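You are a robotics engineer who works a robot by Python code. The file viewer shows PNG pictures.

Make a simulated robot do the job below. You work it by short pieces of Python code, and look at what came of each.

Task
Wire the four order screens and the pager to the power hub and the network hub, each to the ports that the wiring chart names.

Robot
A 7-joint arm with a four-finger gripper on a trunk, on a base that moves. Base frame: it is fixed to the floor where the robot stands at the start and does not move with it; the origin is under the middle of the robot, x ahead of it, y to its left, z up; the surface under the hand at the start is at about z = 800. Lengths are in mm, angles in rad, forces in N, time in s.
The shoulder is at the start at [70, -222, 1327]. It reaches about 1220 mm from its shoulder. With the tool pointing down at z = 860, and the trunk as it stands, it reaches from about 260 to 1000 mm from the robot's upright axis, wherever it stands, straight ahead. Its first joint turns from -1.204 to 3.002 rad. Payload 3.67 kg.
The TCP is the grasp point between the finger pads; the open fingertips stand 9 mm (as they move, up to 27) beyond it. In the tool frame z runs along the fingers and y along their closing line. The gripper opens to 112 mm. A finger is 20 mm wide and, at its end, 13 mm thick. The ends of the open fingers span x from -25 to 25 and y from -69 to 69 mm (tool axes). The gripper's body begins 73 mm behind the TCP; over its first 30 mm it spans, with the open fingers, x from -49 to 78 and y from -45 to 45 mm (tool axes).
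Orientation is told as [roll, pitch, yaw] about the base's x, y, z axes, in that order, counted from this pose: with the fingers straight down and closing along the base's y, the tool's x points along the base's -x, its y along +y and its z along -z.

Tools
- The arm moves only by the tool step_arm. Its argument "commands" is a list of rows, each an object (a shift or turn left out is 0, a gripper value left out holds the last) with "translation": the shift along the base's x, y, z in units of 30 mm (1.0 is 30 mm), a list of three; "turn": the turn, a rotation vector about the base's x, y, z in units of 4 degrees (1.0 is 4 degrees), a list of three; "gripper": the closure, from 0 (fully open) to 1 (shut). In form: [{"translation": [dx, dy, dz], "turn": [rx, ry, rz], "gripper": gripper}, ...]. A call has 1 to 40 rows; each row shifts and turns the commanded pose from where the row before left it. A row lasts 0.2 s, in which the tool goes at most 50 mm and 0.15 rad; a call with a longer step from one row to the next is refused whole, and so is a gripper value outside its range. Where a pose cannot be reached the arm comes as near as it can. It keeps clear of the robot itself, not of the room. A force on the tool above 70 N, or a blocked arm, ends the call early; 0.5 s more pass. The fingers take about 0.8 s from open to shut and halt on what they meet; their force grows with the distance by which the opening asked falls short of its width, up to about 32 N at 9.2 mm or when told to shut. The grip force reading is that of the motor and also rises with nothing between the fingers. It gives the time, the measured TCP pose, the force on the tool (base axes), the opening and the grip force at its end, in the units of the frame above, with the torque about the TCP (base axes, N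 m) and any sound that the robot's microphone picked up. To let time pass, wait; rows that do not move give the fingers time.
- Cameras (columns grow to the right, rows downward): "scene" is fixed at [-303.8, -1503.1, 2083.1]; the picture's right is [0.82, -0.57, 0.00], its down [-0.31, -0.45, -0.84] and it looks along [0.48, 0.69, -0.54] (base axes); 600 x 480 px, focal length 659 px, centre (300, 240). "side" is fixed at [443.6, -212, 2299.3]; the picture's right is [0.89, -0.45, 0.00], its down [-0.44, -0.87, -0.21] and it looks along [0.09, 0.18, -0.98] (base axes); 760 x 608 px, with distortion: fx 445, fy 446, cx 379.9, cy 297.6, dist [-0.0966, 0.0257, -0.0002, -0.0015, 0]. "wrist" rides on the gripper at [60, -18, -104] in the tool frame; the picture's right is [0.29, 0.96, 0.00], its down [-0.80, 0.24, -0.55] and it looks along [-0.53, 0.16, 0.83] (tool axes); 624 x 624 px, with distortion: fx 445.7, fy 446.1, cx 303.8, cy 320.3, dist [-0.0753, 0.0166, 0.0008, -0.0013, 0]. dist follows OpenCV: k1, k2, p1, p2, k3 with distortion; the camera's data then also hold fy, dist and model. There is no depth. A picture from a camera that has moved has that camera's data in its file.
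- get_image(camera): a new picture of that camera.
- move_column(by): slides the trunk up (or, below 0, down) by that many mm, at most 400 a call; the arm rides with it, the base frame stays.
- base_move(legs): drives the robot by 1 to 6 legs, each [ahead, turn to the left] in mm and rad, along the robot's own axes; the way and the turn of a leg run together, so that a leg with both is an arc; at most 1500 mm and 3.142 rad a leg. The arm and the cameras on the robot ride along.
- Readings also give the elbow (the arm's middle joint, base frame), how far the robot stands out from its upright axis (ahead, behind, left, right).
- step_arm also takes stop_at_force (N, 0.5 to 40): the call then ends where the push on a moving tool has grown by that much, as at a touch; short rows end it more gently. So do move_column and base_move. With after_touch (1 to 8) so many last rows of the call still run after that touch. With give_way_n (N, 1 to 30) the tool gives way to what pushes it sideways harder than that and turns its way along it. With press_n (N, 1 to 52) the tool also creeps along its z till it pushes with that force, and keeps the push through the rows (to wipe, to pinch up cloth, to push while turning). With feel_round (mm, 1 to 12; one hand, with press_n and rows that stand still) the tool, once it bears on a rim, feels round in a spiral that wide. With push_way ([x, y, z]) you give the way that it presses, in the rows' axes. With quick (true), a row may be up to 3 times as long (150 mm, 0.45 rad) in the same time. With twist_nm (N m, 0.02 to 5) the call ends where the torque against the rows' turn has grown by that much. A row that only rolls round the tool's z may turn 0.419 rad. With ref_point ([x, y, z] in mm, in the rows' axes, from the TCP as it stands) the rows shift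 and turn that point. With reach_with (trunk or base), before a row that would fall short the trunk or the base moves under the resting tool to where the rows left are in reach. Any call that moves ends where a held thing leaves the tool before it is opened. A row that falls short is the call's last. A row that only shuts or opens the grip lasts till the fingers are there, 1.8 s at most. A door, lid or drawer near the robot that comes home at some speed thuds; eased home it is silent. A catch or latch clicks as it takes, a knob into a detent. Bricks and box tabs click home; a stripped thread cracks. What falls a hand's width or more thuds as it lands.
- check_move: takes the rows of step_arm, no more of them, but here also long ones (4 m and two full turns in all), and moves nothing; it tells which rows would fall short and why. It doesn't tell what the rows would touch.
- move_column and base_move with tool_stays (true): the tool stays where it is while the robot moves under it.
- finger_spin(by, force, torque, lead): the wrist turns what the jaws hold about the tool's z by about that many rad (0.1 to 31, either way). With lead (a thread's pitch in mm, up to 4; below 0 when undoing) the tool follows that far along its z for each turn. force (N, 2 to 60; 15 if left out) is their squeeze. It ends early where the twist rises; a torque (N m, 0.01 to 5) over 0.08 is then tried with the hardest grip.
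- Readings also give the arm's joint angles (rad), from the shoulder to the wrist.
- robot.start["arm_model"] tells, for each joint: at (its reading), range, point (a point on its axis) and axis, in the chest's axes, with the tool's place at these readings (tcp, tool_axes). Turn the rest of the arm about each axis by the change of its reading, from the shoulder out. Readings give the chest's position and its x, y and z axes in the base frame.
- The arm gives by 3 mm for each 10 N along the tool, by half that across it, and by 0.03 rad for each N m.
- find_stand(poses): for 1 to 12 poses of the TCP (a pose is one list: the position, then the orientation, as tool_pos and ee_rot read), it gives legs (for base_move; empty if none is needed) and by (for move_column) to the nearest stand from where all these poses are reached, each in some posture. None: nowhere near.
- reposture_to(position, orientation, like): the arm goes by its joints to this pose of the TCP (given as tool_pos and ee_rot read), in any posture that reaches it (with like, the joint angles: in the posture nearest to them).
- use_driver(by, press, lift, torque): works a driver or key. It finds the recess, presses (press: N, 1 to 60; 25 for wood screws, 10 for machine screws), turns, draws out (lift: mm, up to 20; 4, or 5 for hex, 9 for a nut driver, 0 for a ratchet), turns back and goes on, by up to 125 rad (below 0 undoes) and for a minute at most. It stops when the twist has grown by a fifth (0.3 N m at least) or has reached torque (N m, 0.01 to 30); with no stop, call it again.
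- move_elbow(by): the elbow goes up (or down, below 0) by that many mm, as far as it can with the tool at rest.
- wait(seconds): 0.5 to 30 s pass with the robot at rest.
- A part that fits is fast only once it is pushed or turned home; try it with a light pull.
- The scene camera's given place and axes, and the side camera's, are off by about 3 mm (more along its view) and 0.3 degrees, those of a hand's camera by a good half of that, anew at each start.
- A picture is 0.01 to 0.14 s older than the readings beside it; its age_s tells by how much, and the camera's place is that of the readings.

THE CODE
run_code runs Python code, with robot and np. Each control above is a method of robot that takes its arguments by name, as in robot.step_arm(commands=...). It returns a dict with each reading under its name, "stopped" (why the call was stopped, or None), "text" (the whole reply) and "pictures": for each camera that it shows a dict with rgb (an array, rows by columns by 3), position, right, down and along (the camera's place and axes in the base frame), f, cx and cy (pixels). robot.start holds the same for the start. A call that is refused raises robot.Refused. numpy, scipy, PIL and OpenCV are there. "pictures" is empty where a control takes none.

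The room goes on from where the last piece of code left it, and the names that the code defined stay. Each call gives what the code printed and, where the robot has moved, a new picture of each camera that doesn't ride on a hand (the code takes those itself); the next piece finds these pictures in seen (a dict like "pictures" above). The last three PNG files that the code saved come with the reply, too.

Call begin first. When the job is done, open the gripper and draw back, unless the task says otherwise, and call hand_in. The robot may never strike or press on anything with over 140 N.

Request:
begin()

```text
The code runs in /workdir/runs/start0.
time: 0.0
tool_pos: [632.1, 73.7, 1330.7]
ee_rot: [-0.001, -0.002, 0.0]
wrist_force: [-0.6, 0.3, 0.2]
torque: [-0.05, 0.02, -0.02]
gripper_width: 111.8
finger_force: 0.1
joint angles: [2.822, -0.188, 0.438, 1.817, 0.035, -0.956, 0.454]
elbow: [259.0, -108.3, 1796.4]
trunk travel left (down, up): [-775.0, 65.0]
robot x, y, heading: [-1.9, -1.2, 0.002]
stands out: [699.0, 280.0, 300.0, 300.0]
chest position: [-0.6, -0.7, 1328.1]
chest axes: [[1.0, 0.0, -0.0001], [0.0, 1.0, 0.0001], [0.0001, -0.0001, 1.0]]
at 0 s; pictures: scene, side
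```

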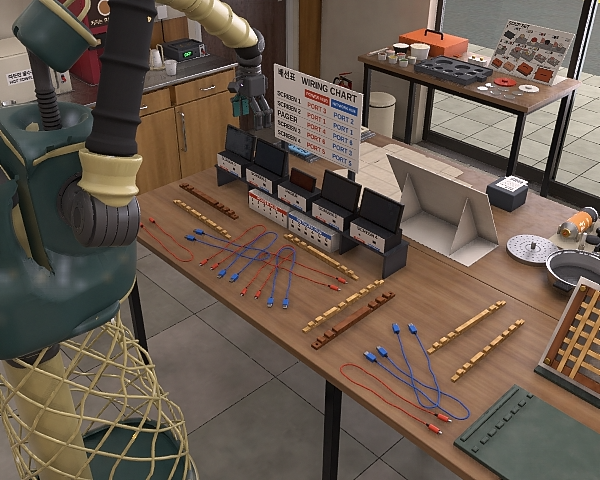

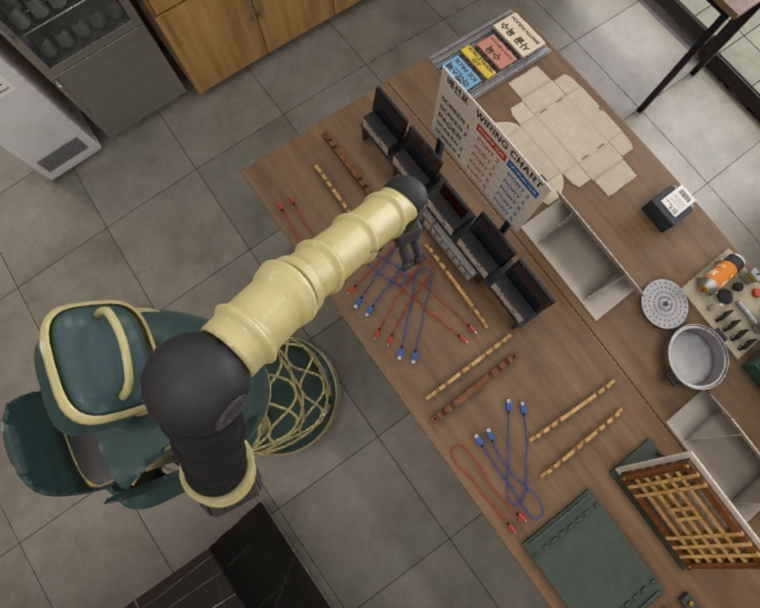

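```python
import json
for k,v in robot.start.items():
    if k not in('pictures','text'): print(k,v)
print({k:{a:b for a,b in v.items() if a!='rgb'} for k,v in robot.start['pictures'].items()})
r=robot.get_image(camera='wrist')
print({k:v for k,v in r.items() if k!='pictures'})
print({k:{a:b for a,b in v.items() if a!='rgb'} for k,v in r['pictures'].items()})
from PIL import Image
Image.fromarray(r['pictures']['wrist']['rgb']).save('w.png')
Image.fromarray(robot.start['pictures']['scene']['rgb']).resize((1500,1200),Image.LANCZOS).save('s.png')
Image.fromarray(robot.start['pictures']['side']['rgb']).resize((1520,1216),Image.LANCZOS).save('t.png')
print([m for m in dir(robot) if not m.startswith('_')])
```

```text
stopped None
time 0.0
tool_pos [632.1, 73.7, 1330.7]
ee_rot [-0.001, -0.002, 0.0]
wrist_force [-0.6, 0.3, 0.2]
torque [-0.05, 0.02, -0.02]
gripper_width 111.8
finger_force 0.1
joint angles [2.822, -0.188, 0.438, 1.817, 0.035, -0.956, 0.454]
elbow [259.0, -108.3, 1796.4]
trunk travel left (down, up) [-775.0, 65.0]
robot x, y, heading [-1.9, -1.2, 0.002]
stands out [699.0, 280.0, 300.0, 300.0]
chest position [-0.6, -0.7, 1328.1]
chest axes [[1.0, 0.0, -0.0001], [0.0, 1.0, 0.0001], [0.0001, -0.0001, 1.0]]
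arm_model {'at': [2.82237, -0.18867, 0.4379, 1.81759, 0.03456, -0.95627, 0.45361], 'range': [[-1.15192, 2.96706], [-0.40143, 2.56563], [-2.56563, 2.56563], [0.03491, 2.51327], [-2.86234, 2.86234], [-2.00713, 2.00713], [-3.00197, 3.00197]], 'point': [[69.8, -136.0, 0.1], [69.8, -221.3, 0.1], [117.9, -192.1, 145.6], [260.5, -108.5, 472.0], [391.7, -43.2, 413.3], [631.5, 73.7, 225.1], [631.5, 73.7, 170.1]], 'axis': [[0.0, -1.0, 0.0001], [0.9495, 0.0, -0.3136], [0.3081, 0.1877, 0.9327], [-0.4559, 0.8896, -0.0284], [0.7345, 0.358, -0.5765], [0.4383, -0.8988, 0.0002], [0.0002, -0.0001, -1.0]], 'slides': [False, False, False, False, False, False, False], 'tcp': [631.5, 73.7, 3.6], 'tool_axes': [[-1.0, 0.0, -0.0002], [0.0, 1.0, -0.0001], [0.0002, -0.0001, -1.0]]}
{'scene': {'position': array([ -303.8, -1503.1,  2083.1]), 'right': array([ 0.8209, -0.5711,  0.    ]), 'down': array([-0.3102, -0.4459, -0.8396]), 'along': array([ 0.4795,  0.6892, -0.5432]), 'f': 659.4, 'cx': 300.0, 'cy': 240.0, 'age_s': 0.028}, 'wrist': {'position': array([ 571.5,   53.9, 1434.2]), 'right': array([-2.878e-01,  9.577e-01, -7.000e-04]), 'down': array([0.7971, 0.24  , 0.5541]), 'along': array([ 0.5308,  0.1589, -0.8325]), 'f': 445.7, 'cx': 303.8, 'cy': 320.3, 'fy': 446.1, 'dist': array([-0.0753,  0.0166,  0.0008, -0.0013,  0.    ]), 'model': 'radial', 'age_s': 0.043}, 'side': {'position': array([ 443.6, -212. , 2299.3]), 'right': array([ 0.8926, -0.4509,  0.    ]), 'down': array([-0.4412, -0.8735, -0.2059]), 'along': array([ 0.0928,  0.1838, -0.9786]), 'f': 445.0, 'cx': 379.9, 'cy': 297.6, 'fy': 446.0, 'dist': array([-0.0966,  0.0257, -0.0002, -0.0015,  0.    ]), 'model': 'radial', 'age_s': 0.046}}
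{'stopped': None, 'text': 'taken', 'taken': ''}
{'wrist': {'position': array([ 571.5,   53.9, 1434.2]), 'right': array([-2.878e-01,  9.577e-01, -7.000e-04]), 'down': array([0.7971, 0.24  , 0.5541]), 'along': array([ 0.5308,  0.1589, -0.8325]), 'f': 445.7, 'cx': 303.8, 'cy': 320.3, 'fy': 446.1, 'dist': array([-0.0753,  0.0166,  0.0008, -0.0013,  0.    ]), 'model': 'radial', 'age_s': 0.043}}
['Refused', 'start']
at 0 s; pictures: w.png, s.png, t.png
```

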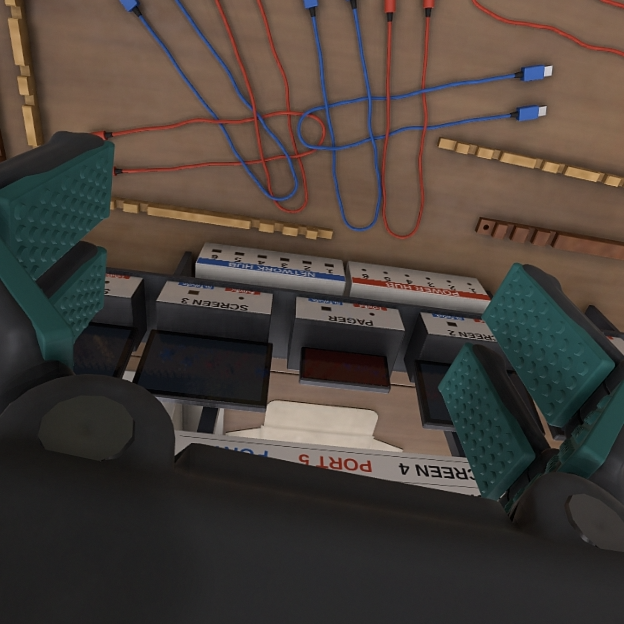

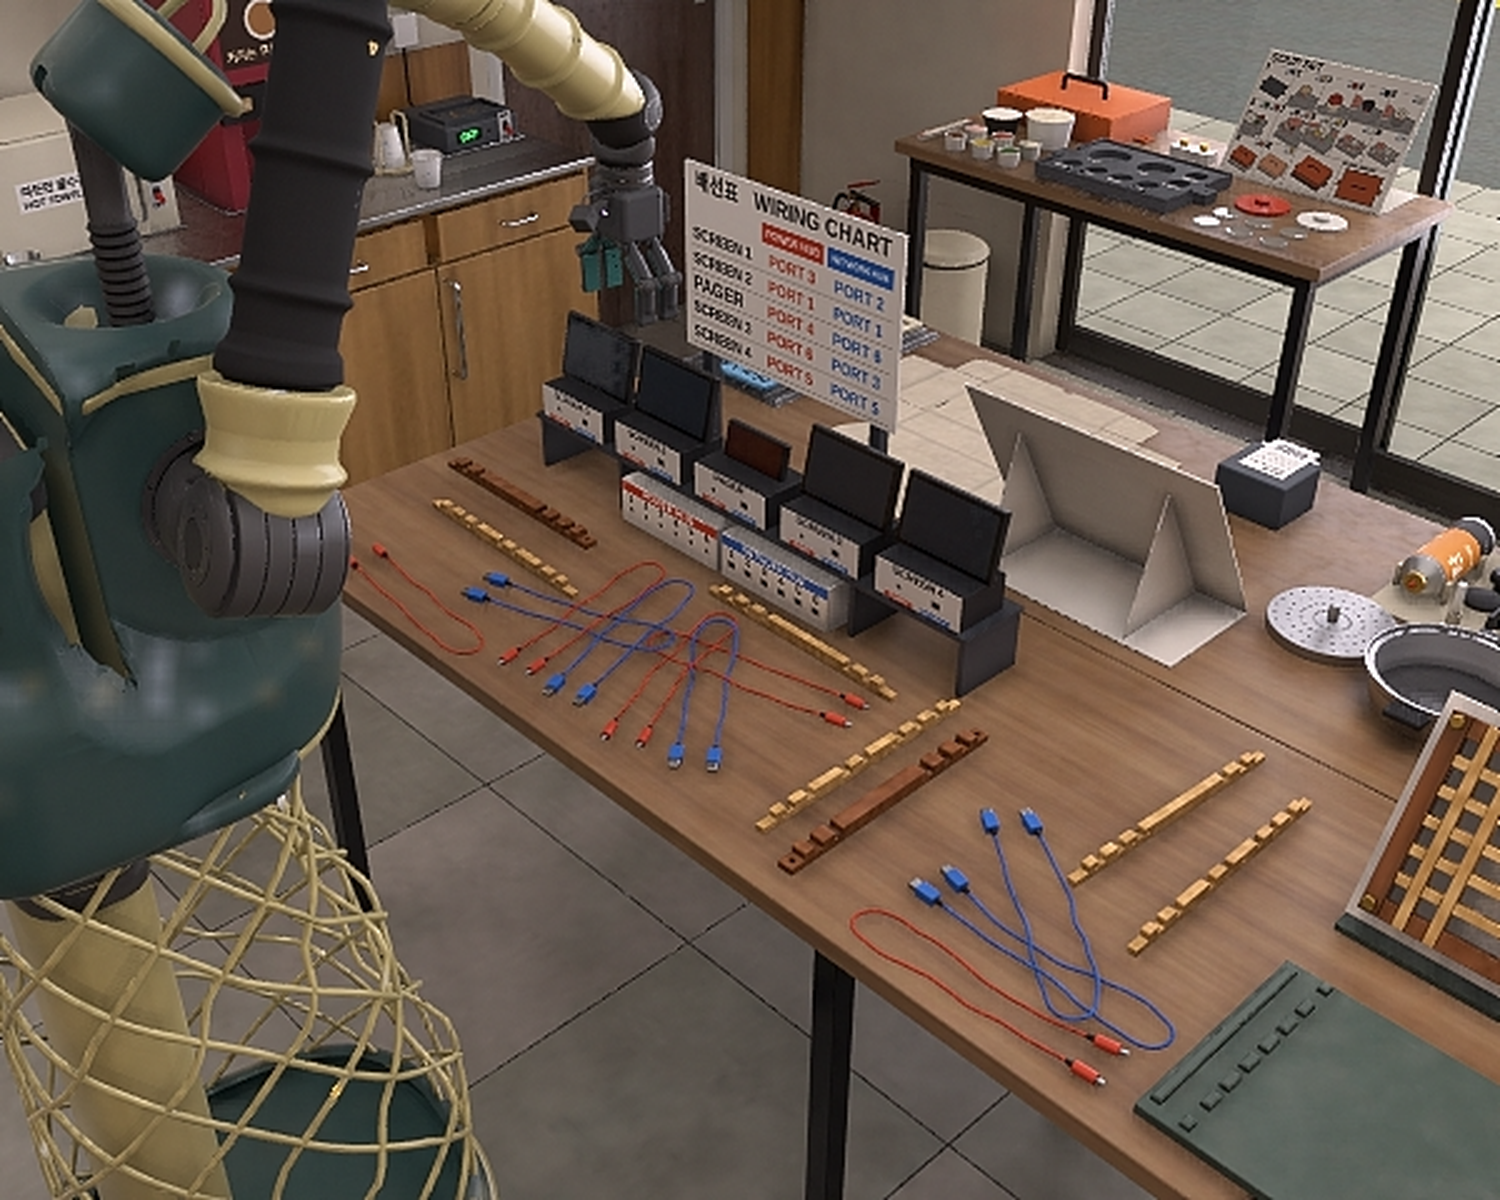

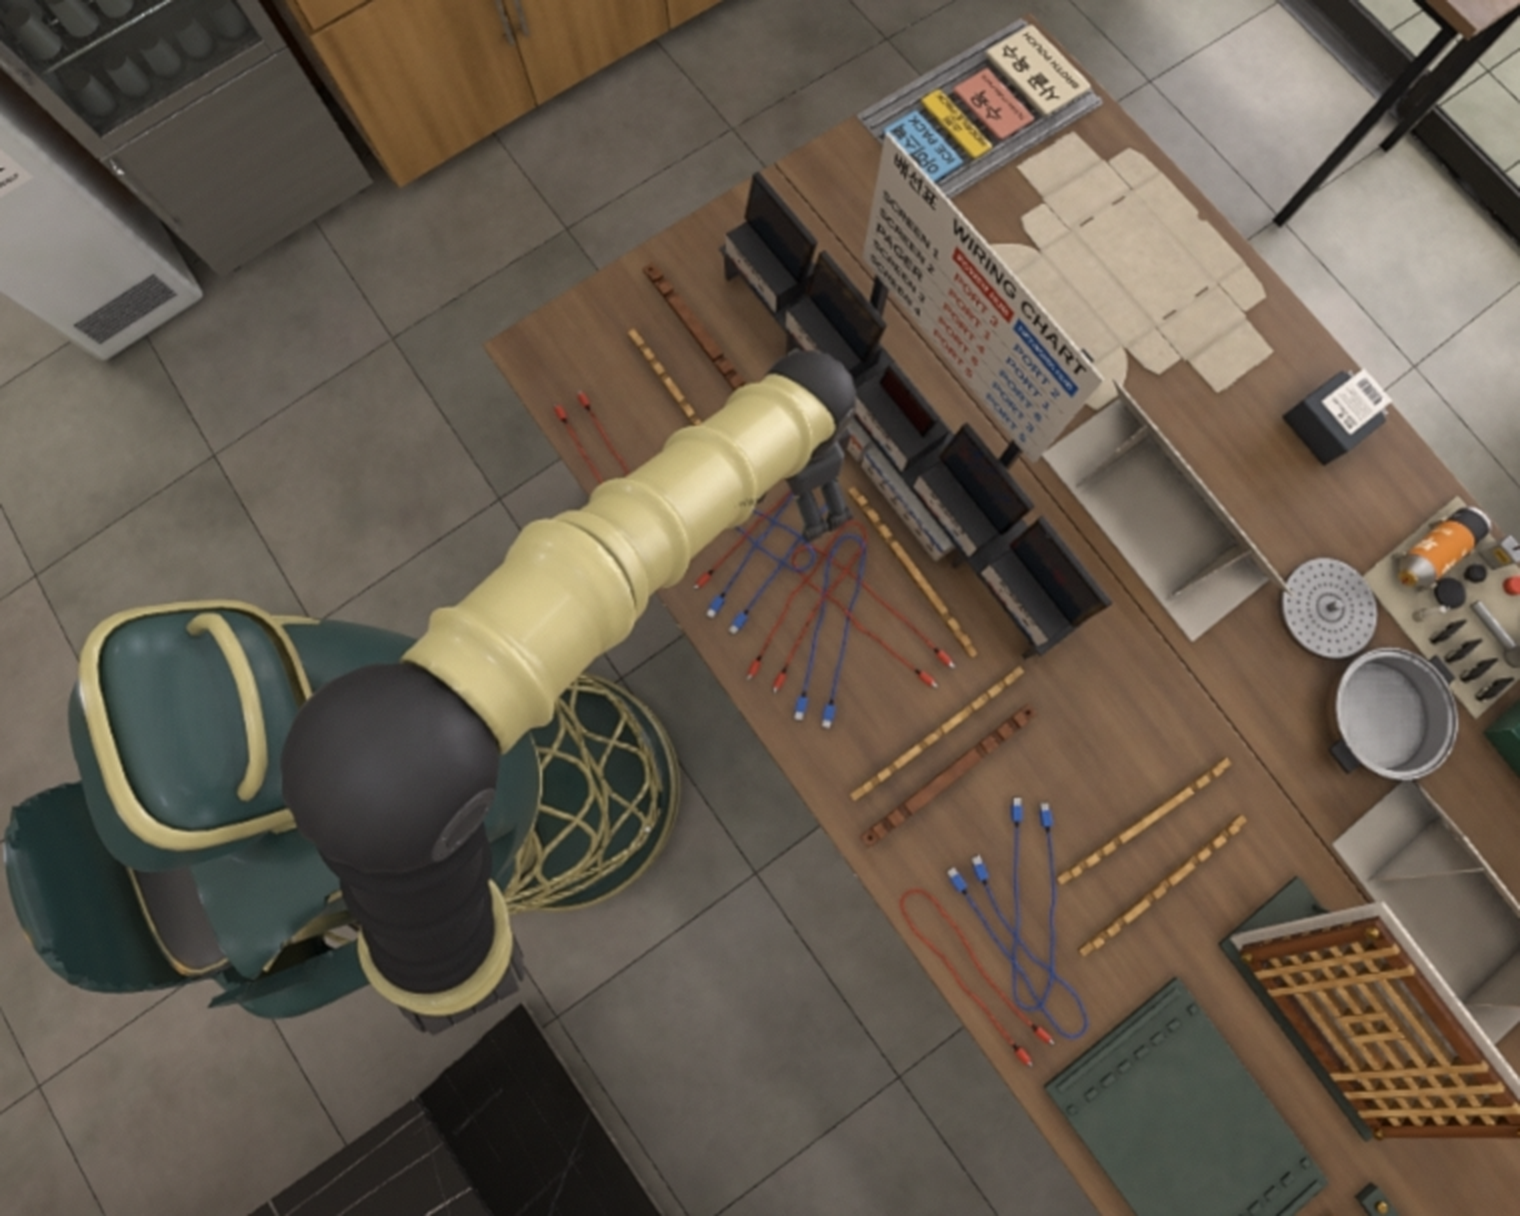

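```python
lib = r'''
import numpy as np, cv2, time, pickle
from PIL import Image, ImageDraw
from scipy.spatial.transform import Rotation as Rot
np.set_printoptions(precision=2, suppress=True, linewidth=160)
R0=np.diag([-1.,1,-1])
def rpy2R(e): return Rot.from_euler('xyz',e).as_matrix()@R0
def R2rpy(R): return Rot.from_matrix(R@R0.T).as_euler('xyz')
def rv(v): return Rot.from_rotvec(v).as_matrix()
def Rz(d): return rv([0,0,np.radians(d)])
def Ry(d): return rv([0,np.radians(d),0])
def Rx(d): return rv([np.radians(d),0,0])
def unit(v):
    v=np.asarray(v,float); return v/np.linalg.norm(v)
def camK(c):
    K=np.array([[c['f'],0,c['cx']],[0,c.get('fy',c['f']),c['cy']],[0,0,1.]])
    d=np.array(c.get('dist',np.zeros(5)),float)
    R=np.array([c['right'],c['down'],c['along']],float)
    return K,d,R,np.array(c['position'],float)
def rays(c,uv):
    K,d,R,p=camK(c)
    uv=np.asarray(uv,float).reshape(-1,1,2)
    n=cv2.undistortPointsIter(uv,K,d,None,None,(3,50,1e-9)).reshape(-1,2)
    v=np.c_[n,np.ones(len(n))]@R
    return p,v/np.linalg.norm(v,axis=1,keepdims=True)
def onplane(c,uv,p0,n):
    p,v=rays(c,uv); n=np.asarray(n,float)
    t=((np.asarray(p0,float)-p)@n)/(v@n)
    return p+v*t[:,None]
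def onz(c,uv,z): return onplane(c,uv,[0,0,z],[0,0,1])
def proj(c,P):
    K,d,R,p=camK(c)
    P=np.asarray(P,float).reshape(-1,3)
    Q=(P-p)@R.T
    x=Q[:,0]/Q[:,2]; y=Q[:,1]/Q[:,2]; r2=x*x+y*y
    k=1+d[0]*r2+d[1]*r2*r2+d[4]*r2**3
    xd=x*k+2*d[2]*x*y+d[3]*(r2+2*x*x); yd=y*k+d[2]*(r2+2*y*y)+2*d[3]*x*y
    return np.c_[K[0,0]*xd+K[0,2],K[1,1]*yd+K[1,2]]
def tri(obs):
    A=np.zeros((3,3));b=np.zeros(3);L=[]
    for c,uv in obs:
        p,v=rays(c,uv);v=v[0];M=np.eye(3)-np.outer(v,v);A+=M;b+=M@p;L.append((M,p))
    X=np.linalg.solve(A,b)
    return X,np.array([np.linalg.norm(M@(X-p)) for M,p in L])
def warp(c,o,ex,ey,w,h,s=2.0):
    # plane picture: pixel (i,j) = o + ex*i/s + ey*j/s
    I,J=np.meshgrid(np.arange(int(w*s)),np.arange(int(h*s)))
    P=np.asarray(o,float)+I.reshape(-1,1)/s*np.asarray(ex,float)+J.reshape(-1,1)/s*np.asarray(ey,float)
    uv=proj(c,P).astype(np.float32)
    K,d,R,p=camK(c); Q=(P-p)@R.T
    bad=(Q[:,2]<5)|((Q[:,0]**2+Q[:,1]**2)>1.6*Q[:,2]**2); uv[bad]=-10
    return cv2.remap(c['rgb'],uv[:,0].reshape(I.shape),uv[:,1].reshape(I.shape),cv2.INTER_CUBIC)
def save(a,n,s=1):
    im=Image.fromarray(a)
    if s!=1: im=im.resize((int(im.width*s),int(im.height*s)),Image.BICUBIC)
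    im.save(n)
def crop(c,x0,y0,x1,y1,s,n=None,grid=20):
    a=c['rgb'] if isinstance(c,dict) else c
    im=Image.fromarray(a).crop((x0,y0,x1,y1)).resize(((x1-x0)*s,(y1-y0)*s),Image.BICUBIC)
    d=ImageDraw.Draw(im)
    if grid:
        for x in range(-(-x0//grid)*grid,x1,grid):
            X=(x-x0+.5)*s; d.line([X,0,X,8],fill=(255,255,0)); d.text((X+2,8),str(x),fill=(255,255,0))
        for y in range(-(-y0//grid)*grid,y1,grid):
            Y=(y-y0+.5)*s; d.line([0,Y,8,Y],fill=(255,255,0)); d.text((10,Y-5),str(y),fill=(255,255,0))
    if n: im.save(n)
    return im
'''
open('lib0.py','w').write(lib); exec(lib)
sc=robot.start['pictures']['scene']; sd=robot.start['pictures']['side']; w0=r['pictures']['wrist']
def gridimg(a,o,s,step=100):
    im=Image.fromarray(a); d=ImageDraw.Draw(im)
    # columns: -y ; rows: -x
    for y in range(int(o[1])//step*step,-2000,-step):
        X=(o[1]-y)*s
        if X>im.width: break
        d.line([X,0,X,im.height],fill=(255,255,255),width=1); d.text((X+2,2),'y%d'%y,fill=(255,255,0))
    for x in range(int(o[0])//step*step,-2000,-step):
        Y=(o[0]-x)*s
        if Y>im.height: break
        d.line([0,Y,im.width,Y],fill=(255,255,255),width=1); d.text((2,Y+2),'x%d'%x,fill=(255,255,0))
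    return im
o=[1200,800,800]
gridimg(warp(sc,o,[0,-1,0],[-1,0,0],1900,900,0.8),o,0.8).save('a.png')
gridimg(warp(sd,o,[0,-1,0],[-1,0,0],1900,900,0.8),o,0.8).save('b.png')
gridimg(warp(w0,o,[0,-1,0],[-1,0,0],1900,900,0.8),o,0.8).save('c.png')
```

```text
at 0 s; pictures: a.png, b.png, c.png
```

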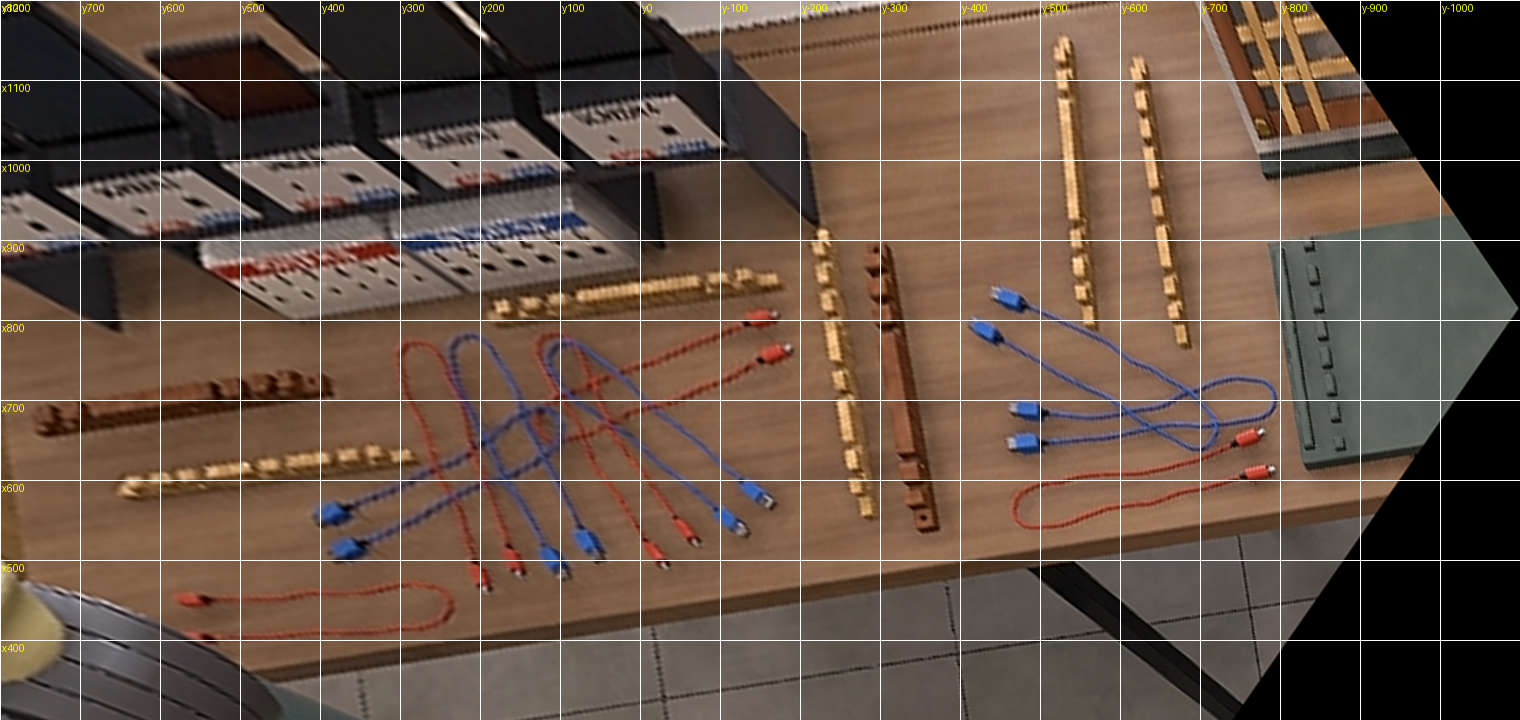

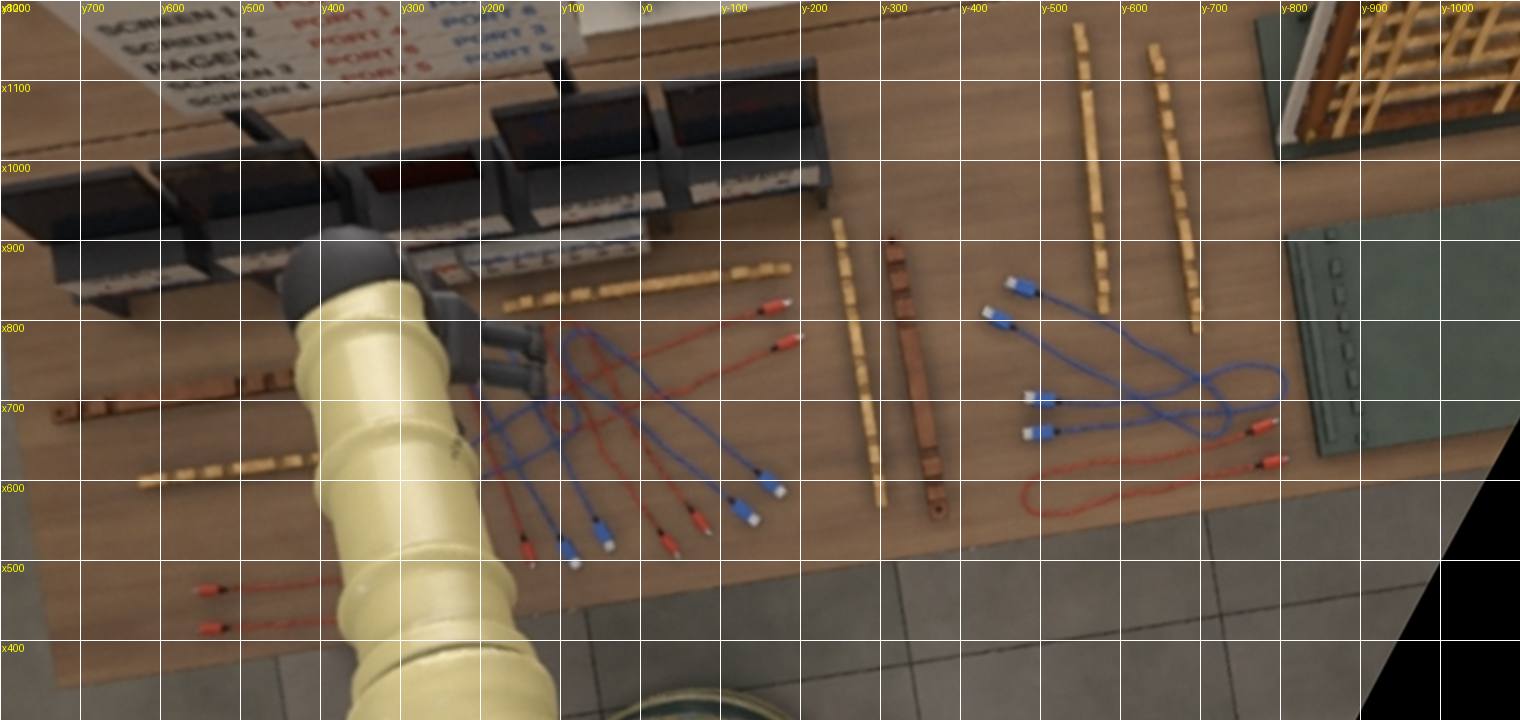

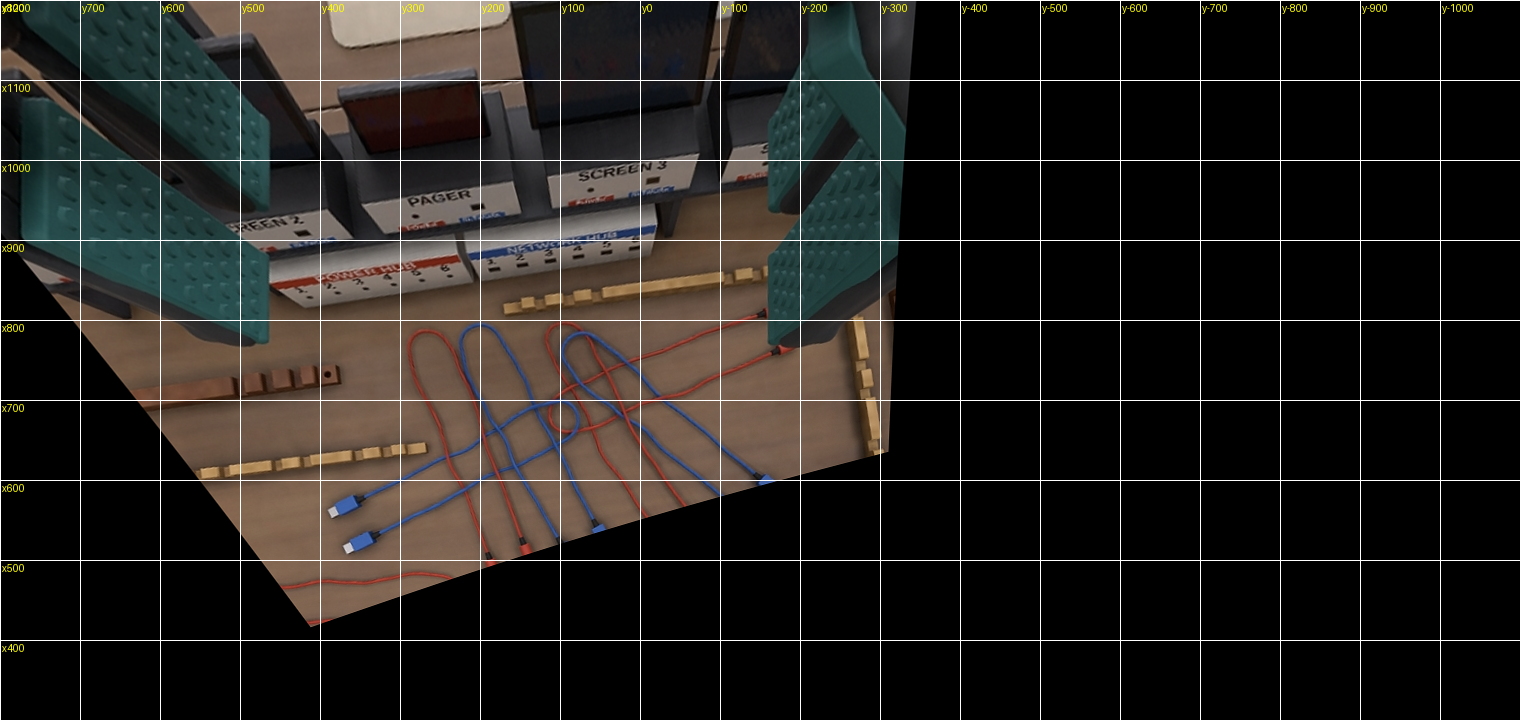

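```python
lib1 = r'''
ST={'r':None,'g':0.0}
LOG=[]
def upd(r):
    if 'tool_pos' in r: ST['r']=r; LOG.append({k:v for k,v in r.items() if k!='pictures'})
    return r
def pos(): return np.array(ST['r']['tool_pos'],float)
def rot(): return rpy2R(ST['r']['ee_rot'])
def frc(): return np.array(ST['r']['wrist_force'],float)
def brief(r=None,tag=''):
    r=r or ST['r']
    snd={k:v for k,v in r.items() if 'sound' in k or 'heard' in k}
    print(tag,'t',r['time'],'p',r['tool_pos'],'rpy',np.degrees(r['ee_rot']).round(1),'F',r['wrist_force'],'T',r['torque'],'w',r['gripper_width'],'ff',r['finger_force'],'stop',r['stopped'],snd if snd else '')
def rows_to(p0,Ra,p1,Rb,g=None,step=35,astep=6,ease=True):
    dp=np.asarray(p1,float)-p0; dr=Rot.from_matrix(Rb@Ra.T).as_rotvec()
    n=max(1,int(np.ceil(np.linalg.norm(dp)/step)),int(np.ceil(np.degrees(np.linalg.norm(dr))/astep)))
    w=np.ones(n)
    if ease and n>=3: w=np.r_[0.35,0.65,np.ones(n-2),0.65,0.35]
    w=w/w.sum()
    out=[]
    for k in w:
        row={'translation':(dp*k/30).tolist(),'turn':(np.degrees(dr)*k/4).tolist()}
        if g is not None: row['gripper']=float(g)
        out.append(row)
    return out
def run(rows,**kw):
    for i in range(0,len(rows),40):
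        r=upd(robot.step_arm(commands=rows[i:i+40],**kw))
        if r['stopped']: print('STOPPED:',r['stopped']); break
    return r
def goto(p=None,R=None,g=None,step=35,astep=6,**kw):
    p=pos() if p is None else p; R=rot() if R is None else R
    if g is not None: ST['g']=g
    return run(rows_to(pos(),rot(),p,R,g,step,astep),**kw)
def chk(p,R,p0=None,Ra=None):
    rows=rows_to(pos(),rot(),p,R,None,100,15,False)
    return robot.check_move(commands=rows)['text']
PICS=[]
def snap(n=None,s=1):
    c=robot.get_image(camera='wrist')['pictures']['wrist']
    c=dict(c); c['tp']=pos(); c['tR']=rot(); c['w']=ST['r']['gripper_width']; c['id']=len(PICS); PICS.append(c)
    if n: save(c['rgb'][::-1,::-1].copy(),n,s)
    return c
def TR(yaw=0,tilt=0,roll=0):
    # yaw: heading of tool -x ; tilt>0: fingers point ahead
    return Rz(yaw)@Rx(roll)@Ry(-tilt)@R0
'''
open('lib1.py','w').write(lib1); exec(lib1)
upd(robot.start)
print(TR(0,30))
# table height from plugs
for a,b in [((923/2.5,893/2.5),(958/2,882/2)),((1108/2.5,1044/2.5),(1043/2,1034/2)),((676/2.5,753/2.5),(802/2,707/2))]:
    print(tri([(sc,np.array(a)-.3),(sd,np.array(b)-.25)]))
print(chk([640,150,1060],TR(9,15)))
r=goto([640,150,1060],TR(9,15)); print(r['text'])
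c=snap('w.png',1.6)
```

```text
[[-0.87  0.    0.5 ]
 [ 0.    1.    0.  ]
 [-0.5   0.   -0.87]]
(array([ 647.41, -494.21,  809.67]), array([12.27, 12.27]))
(array([ 658.21, -767.93,  808.57]), array([10.24, 10.24]))
(array([ 552.41, -127.82,  812.06]), array([10.33, 10.33]))
every row is in reach
time: 4.2
tool_pos: [640.7, 148.4, 1060.2]
ee_rot: [0.003, -0.257, 0.161]
wrist_force: [-1.0, -0.4, -0.4]
torque: [0.02, 0.03, -0.01]
gripper_width: 111.8
finger_force: 0.1
joint angles: [2.33, -0.147, 0.665, 1.929, -1.199, -0.504, 1.461]
elbow: [460.8, -124.3, 1660.2]
joints allow a turn about the tool's z of: [0.873, -4.538]
trunk travel left (down, up): [-775.0, 65.0]
robot x, y, heading: [-1.9, -1.2, 0.002]
stands out: [678.0, 280.0, 300.0, 300.0]
chest position: [0.1, -1.1, 1327.2]
chest axes: [[1.0, -0.0001, -0.0004], [0.0001, 1.0, 0.0001], [0.0004, -0.0001, 1.0]]
at 4 s; pictures: scene, side, w.png
```

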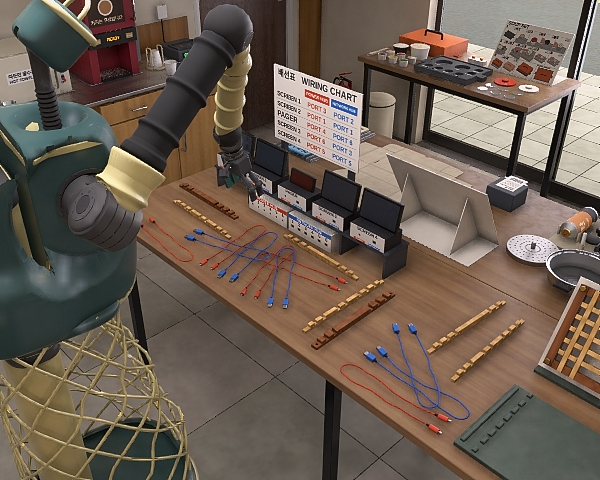

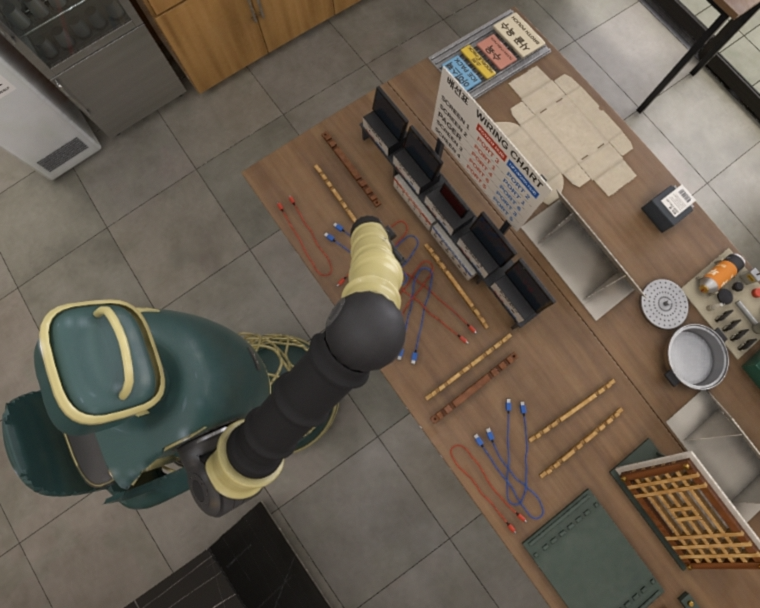

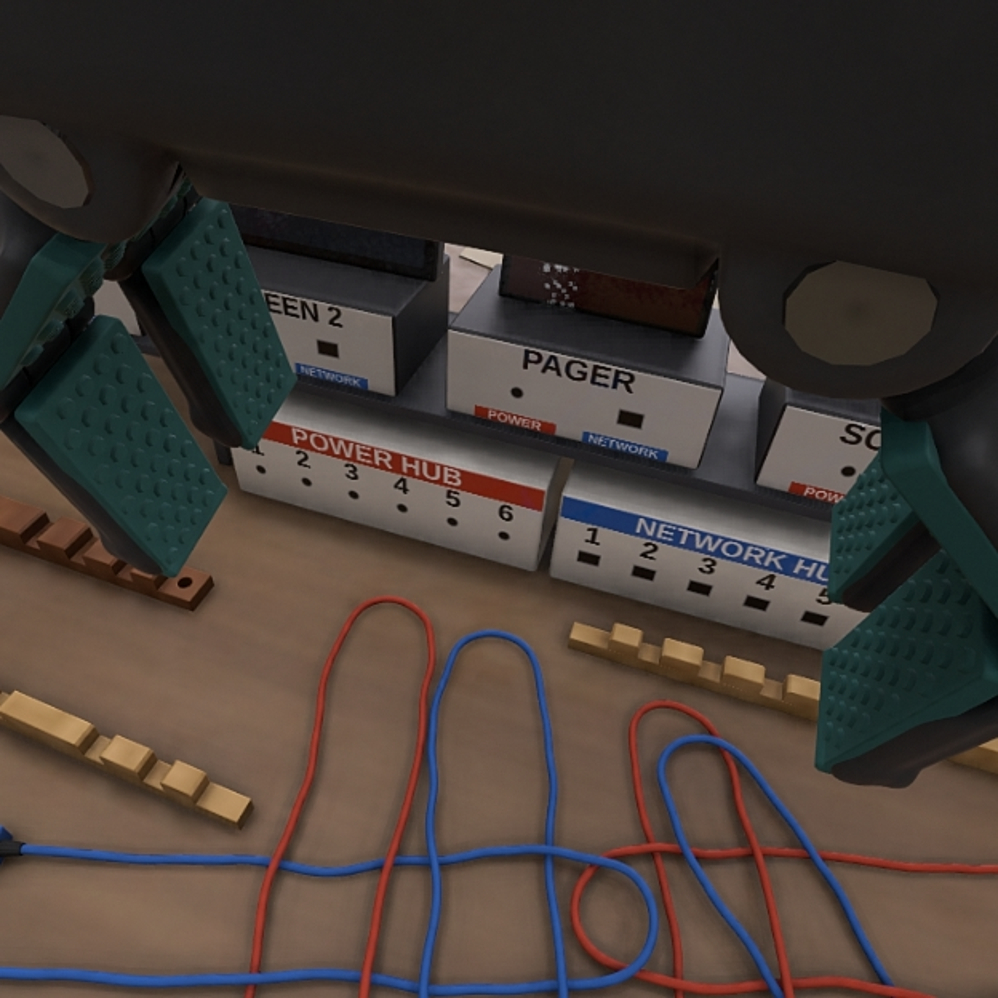

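```python
TH=9.0
def W(u,v,z): return Rz(TH)@np.array([u,v,z],float)
def Tf(p): return np.asarray(p,float)@Rz(TH)
print(Tf([848,230,800]))
views=[]
for (u,v,z,yaw,tilt) in [(740,200,930,0,25),(750,100,940,0,25),(740,0,930,0,25)]:
    r=goto(W(u,v,z),TR(TH+yaw,tilt)); brief()
    c=snap('w%d.png'%len(views),1.6); views.append(c)
```

```text
[873.54  94.51 800.  ]
 t 6.5 p [698.3, 317.0, 928.0] rpy [ -0.2 -25.    8.8] F [-0.1, 0.0, -0.4] T [0.02, -0.02, -0.02] w 111.8 ff 0.0 stop None 
 t 8.2 p [725.2, 215.3, 942.0] rpy [ -0.1 -25.2   9.2] F [0.2, 0.4, 0.9] T [-0.01, 0.01, -0.03] w 111.8 ff 0.0 stop None 
 t 9.8 p [730.0, 115.8, 930.8] rpy [  0.4 -24.9   8.7] F [-0.1, 0.8, 0.4] T [-0.02, 0.01, 0.0] w 111.8 ff 0.2 stop None
at 10 s; pictures: scene, side, w0.png, w1.png, w2.png
```

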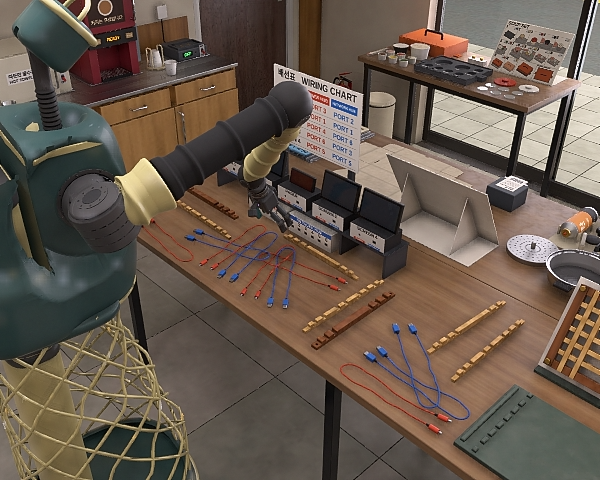

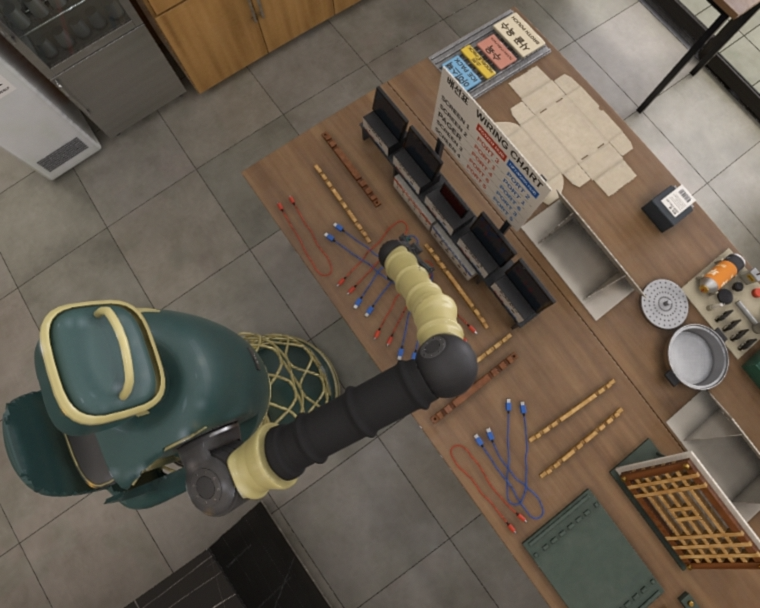

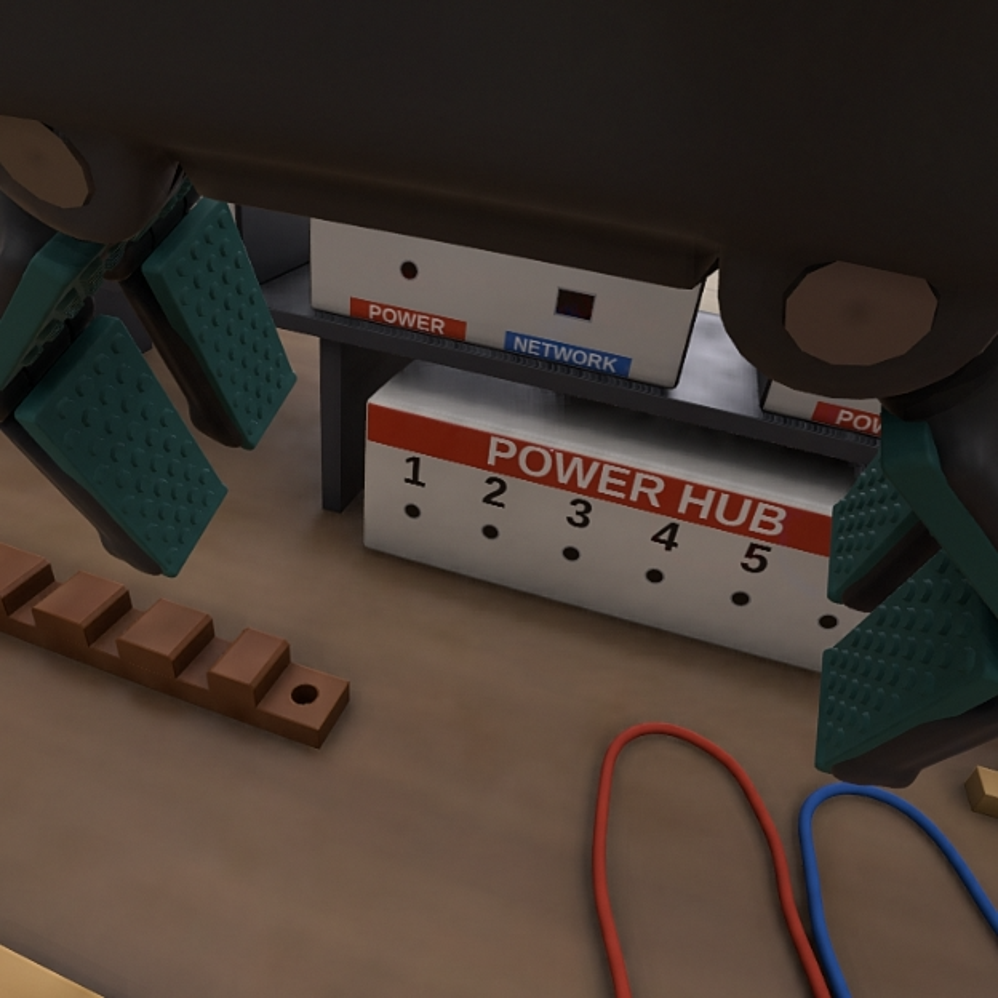

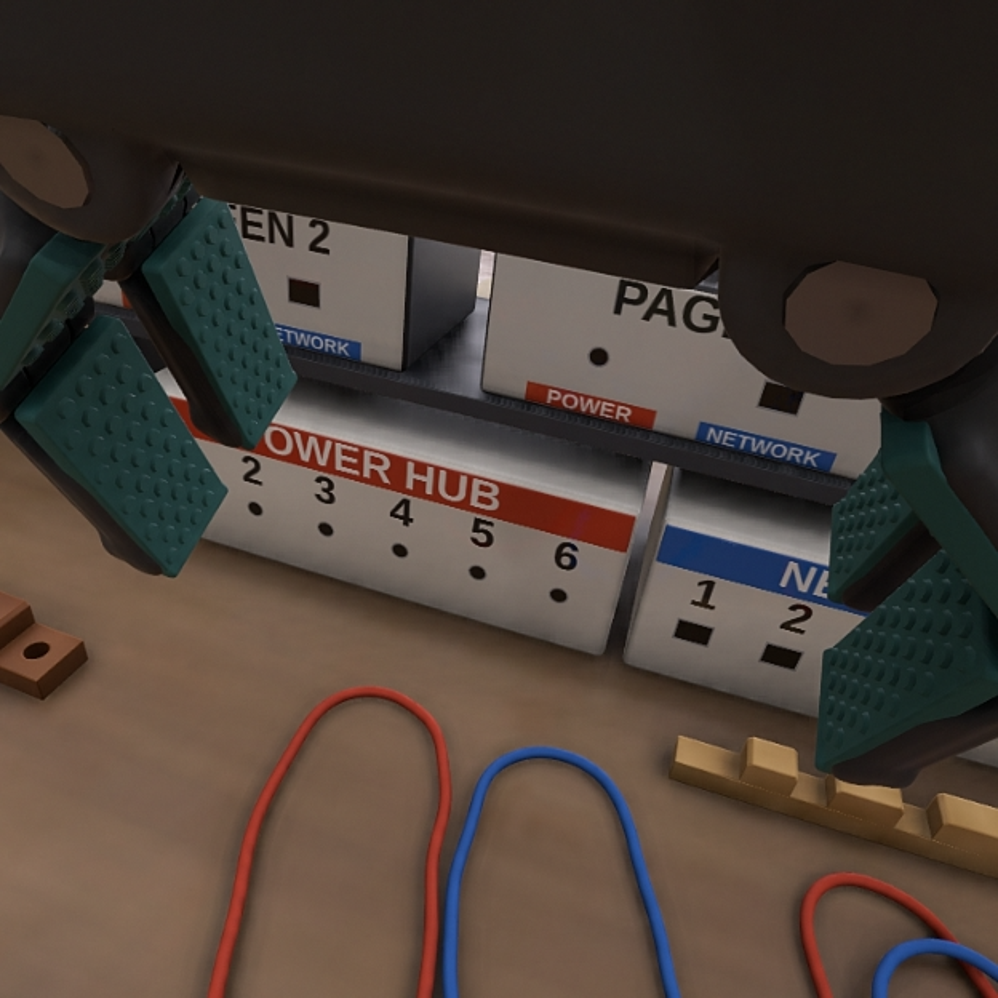

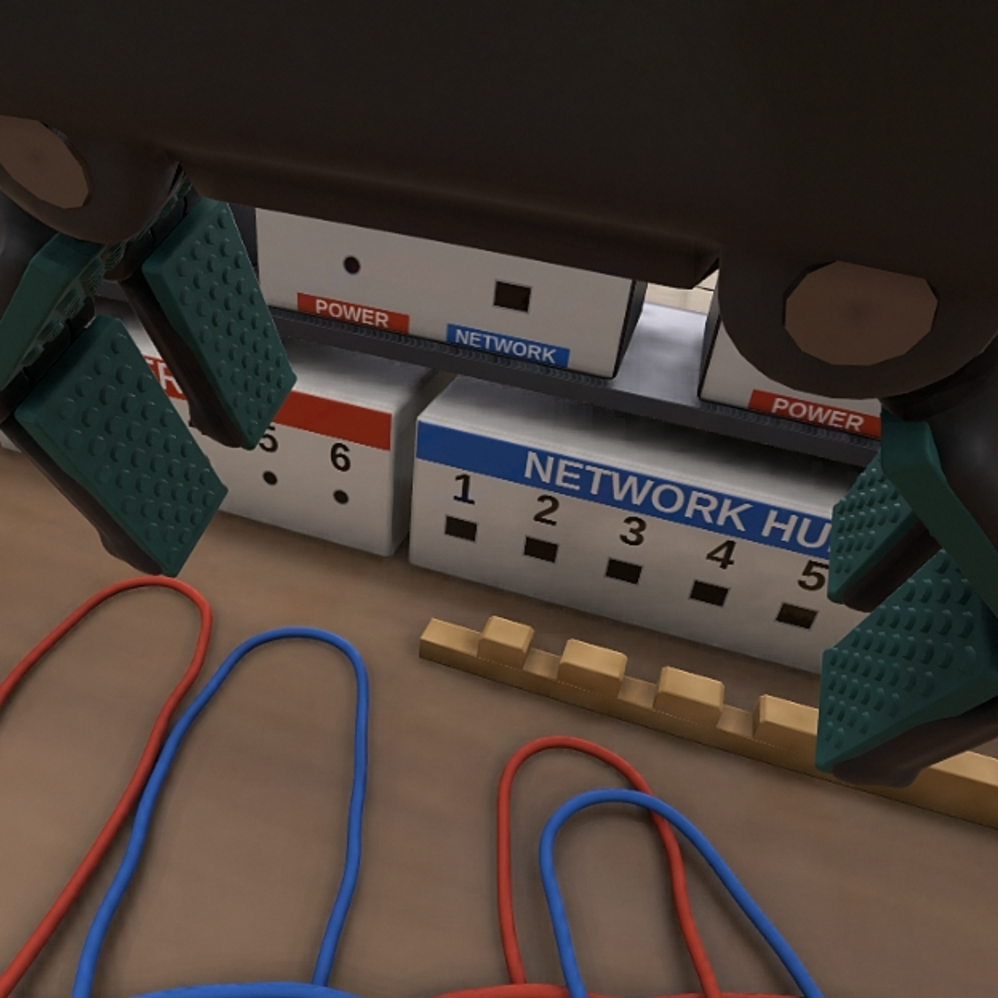

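```python
lib2=r'''
def d2r(uv,s=1.6): return 623-((np.asarray(uv,float)+.5)/s-.5)
def blob(c,uv,rad=16):
    g=c['rgb'].astype(float).mean(2)
    x,y=int(round(uv[0])),int(round(uv[1]))
    x0,y0=max(0,x-rad-8),max(0,y-rad-8)
    P=g[y0:y+rad+9,x0:x+rad+9]
    S=4
    Pu=cv2.resize(P,None,fx=S,fy=S,interpolation=cv2.INTER_CUBIC)
    cx,cy=(uv[0]-x0+.5)*S-.5,(uv[1]-y0+.5)*S-.5
    yy,xx=np.mgrid[:Pu.shape[0],:Pu.shape[1]]
    near=(xx-cx)**2+(yy-cy)**2<(4*S)**2
    lo=np.percentile(Pu[near],15); hi=np.percentile(Pu,75)
    m=(Pu<(lo+hi)/2).astype(np.uint8)
    n,lab,st,ce=cv2.connectedComponentsWithStats(m)
    l=lab[near]; l=l[l>0]
    if len(l)==0: return None,0
    k=np.bincount(l).argmax()
    return (ce[k]+.5)/S-.5+[x0,y0], st[k,4]/S/S
'''
open('lib2.py','w').write(lib2); exec(lib2)
v0,v1,v2=views; vA=PICS[0]
ob={'P1':[(v0,(412,511)),(vA,(261,469))],'P2':[(v0,(490,532)),(v1,(255,509)),(vA,(306,481))],'P3':[(v0,(571,553)),(v1,(325,529)),(vA,(353,494))],
'P4':[(v0,(654,575)),(v1,(400,550)),(vA,(402,508))],'P5':[(v0,(740,598)),(v1,(477,572)),(v2,(269,478)),(vA,(452,521))],'P6':[(v0,(827,621)),(v1,(558,595)),(v2,(341,497)),(vA,(503,535))],
'N1':[(v1,(692,632)),(v2,(460,528)),(vA,(588,558))],'N2':[(v1,(780,657)),(v2,(541,550)),(vA,(644,573))],'N3':[(v2,(623,572)),(vA,(700,588))],'N4':[(v2,(709,594)),(vA,(757,603))],'N5':[(v2,(796,616)),(vA,(814,618))],
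'PGp':[(v1,(598,356)),(v2,(351,265)),(vA,(516,392))],'PGn':[(v2,(511,296)),(vA,(630,419))],'S2n':[(v0,(575,304)),(v1,(304,293)),(vA,(328,348))]}
OB={}
PT={}
for k,l in ob.items():
    OB[k]=[(c,blob(c,d2r(uv))[0]) for c,uv in l]
    X,e=tri(OB[k]); PT[k]=X; print(k,X,Tf(X),e)
```

```text
P1 [818.83 400.84 826.09] [871.45 267.81 826.09] [0.09 0.09]
P2 [823.26 366.74 827.15] [870.5  233.44 827.15] [0.45 0.7  0.38]
P3 [828.41 333.21 826.96] [870.34 199.52 826.96] [0.39 0.67 0.37]
P4 [833.61 299.66 826.77] [870.23 165.57 826.77] [0.34 0.65 0.38]
P5 [839.21 266.16 826.1 ] [870.52 131.6  826.1 ] [0.19 0.82 0.4  0.25]
P6 [844.22 232.45 826.12] [870.19  97.52 826.12] [0.13 0.74 0.35 0.28]
N1 [852.57 179.04 825.91] [870.09  43.46 825.91] [0.67 0.32 0.37]
N2 [857.58 145.35 825.95] [869.76   9.4  825.95] [0.62 0.25 0.38]
N3 [861.28 111.52 826.7 ] [868.13 -24.59 826.7 ] [0.07 0.07]
N4 [866.28  78.11 826.7 ] [867.83 -58.37 826.7 ] [0.08 0.08]
N5 [871.39  44.63 826.6 ] [867.65 -92.23 826.6 ] [0.18 0.18]
PGp [863.36 240.24 919.3 ] [890.31 102.22 919.3 ] [0.83 0.55 0.29]
PGn [873.01 176.8  918.76] [889.92  38.06 918.76] [0.12 0.12]
S2n [845.58 354.87 919.95] [890.69 218.23 919.95] [0.43 0.68 0.36]
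at 10 s; pictures: none, as the robot has not moved
```

```python
r=goto(W(640,0,960),TR(TH,0)); 
print(chk([560,70,880],TR(TH,-10)))
r=goto([560,70,880],TR(TH,-10)); brief()
a=snap('w0.png',1.6)
r=goto([560,-110,880],TR(TH,-10)); brief()
b=snap('w1.png',1.6)
print(r['joint angles'],r['elbow'])
```

```text
every row is in reach
 t 13.3 p [558.8, 72.0, 879.2] rpy [-0.2 10.2  8.7] F [-0.1, -0.7, 0.2] T [-0.03, -0.02, 0.03] w 111.8 ff 0.0 stop None 
 t 15.3 p [563.0, -110.1, 881.7] rpy [0.3 9.9 9.2] F [-0.1, 0.0, 0.8] T [0.03, 0.03, 0.0] w 111.8 ff 0.2 stop None 
[1.901, 0.443, 0.641, 2.039, -1.4, -0.798, 1.148] [532.9, -426.0, 1453.8]
at 15 s; pictures: scene, side, w0.png, w1.png
```

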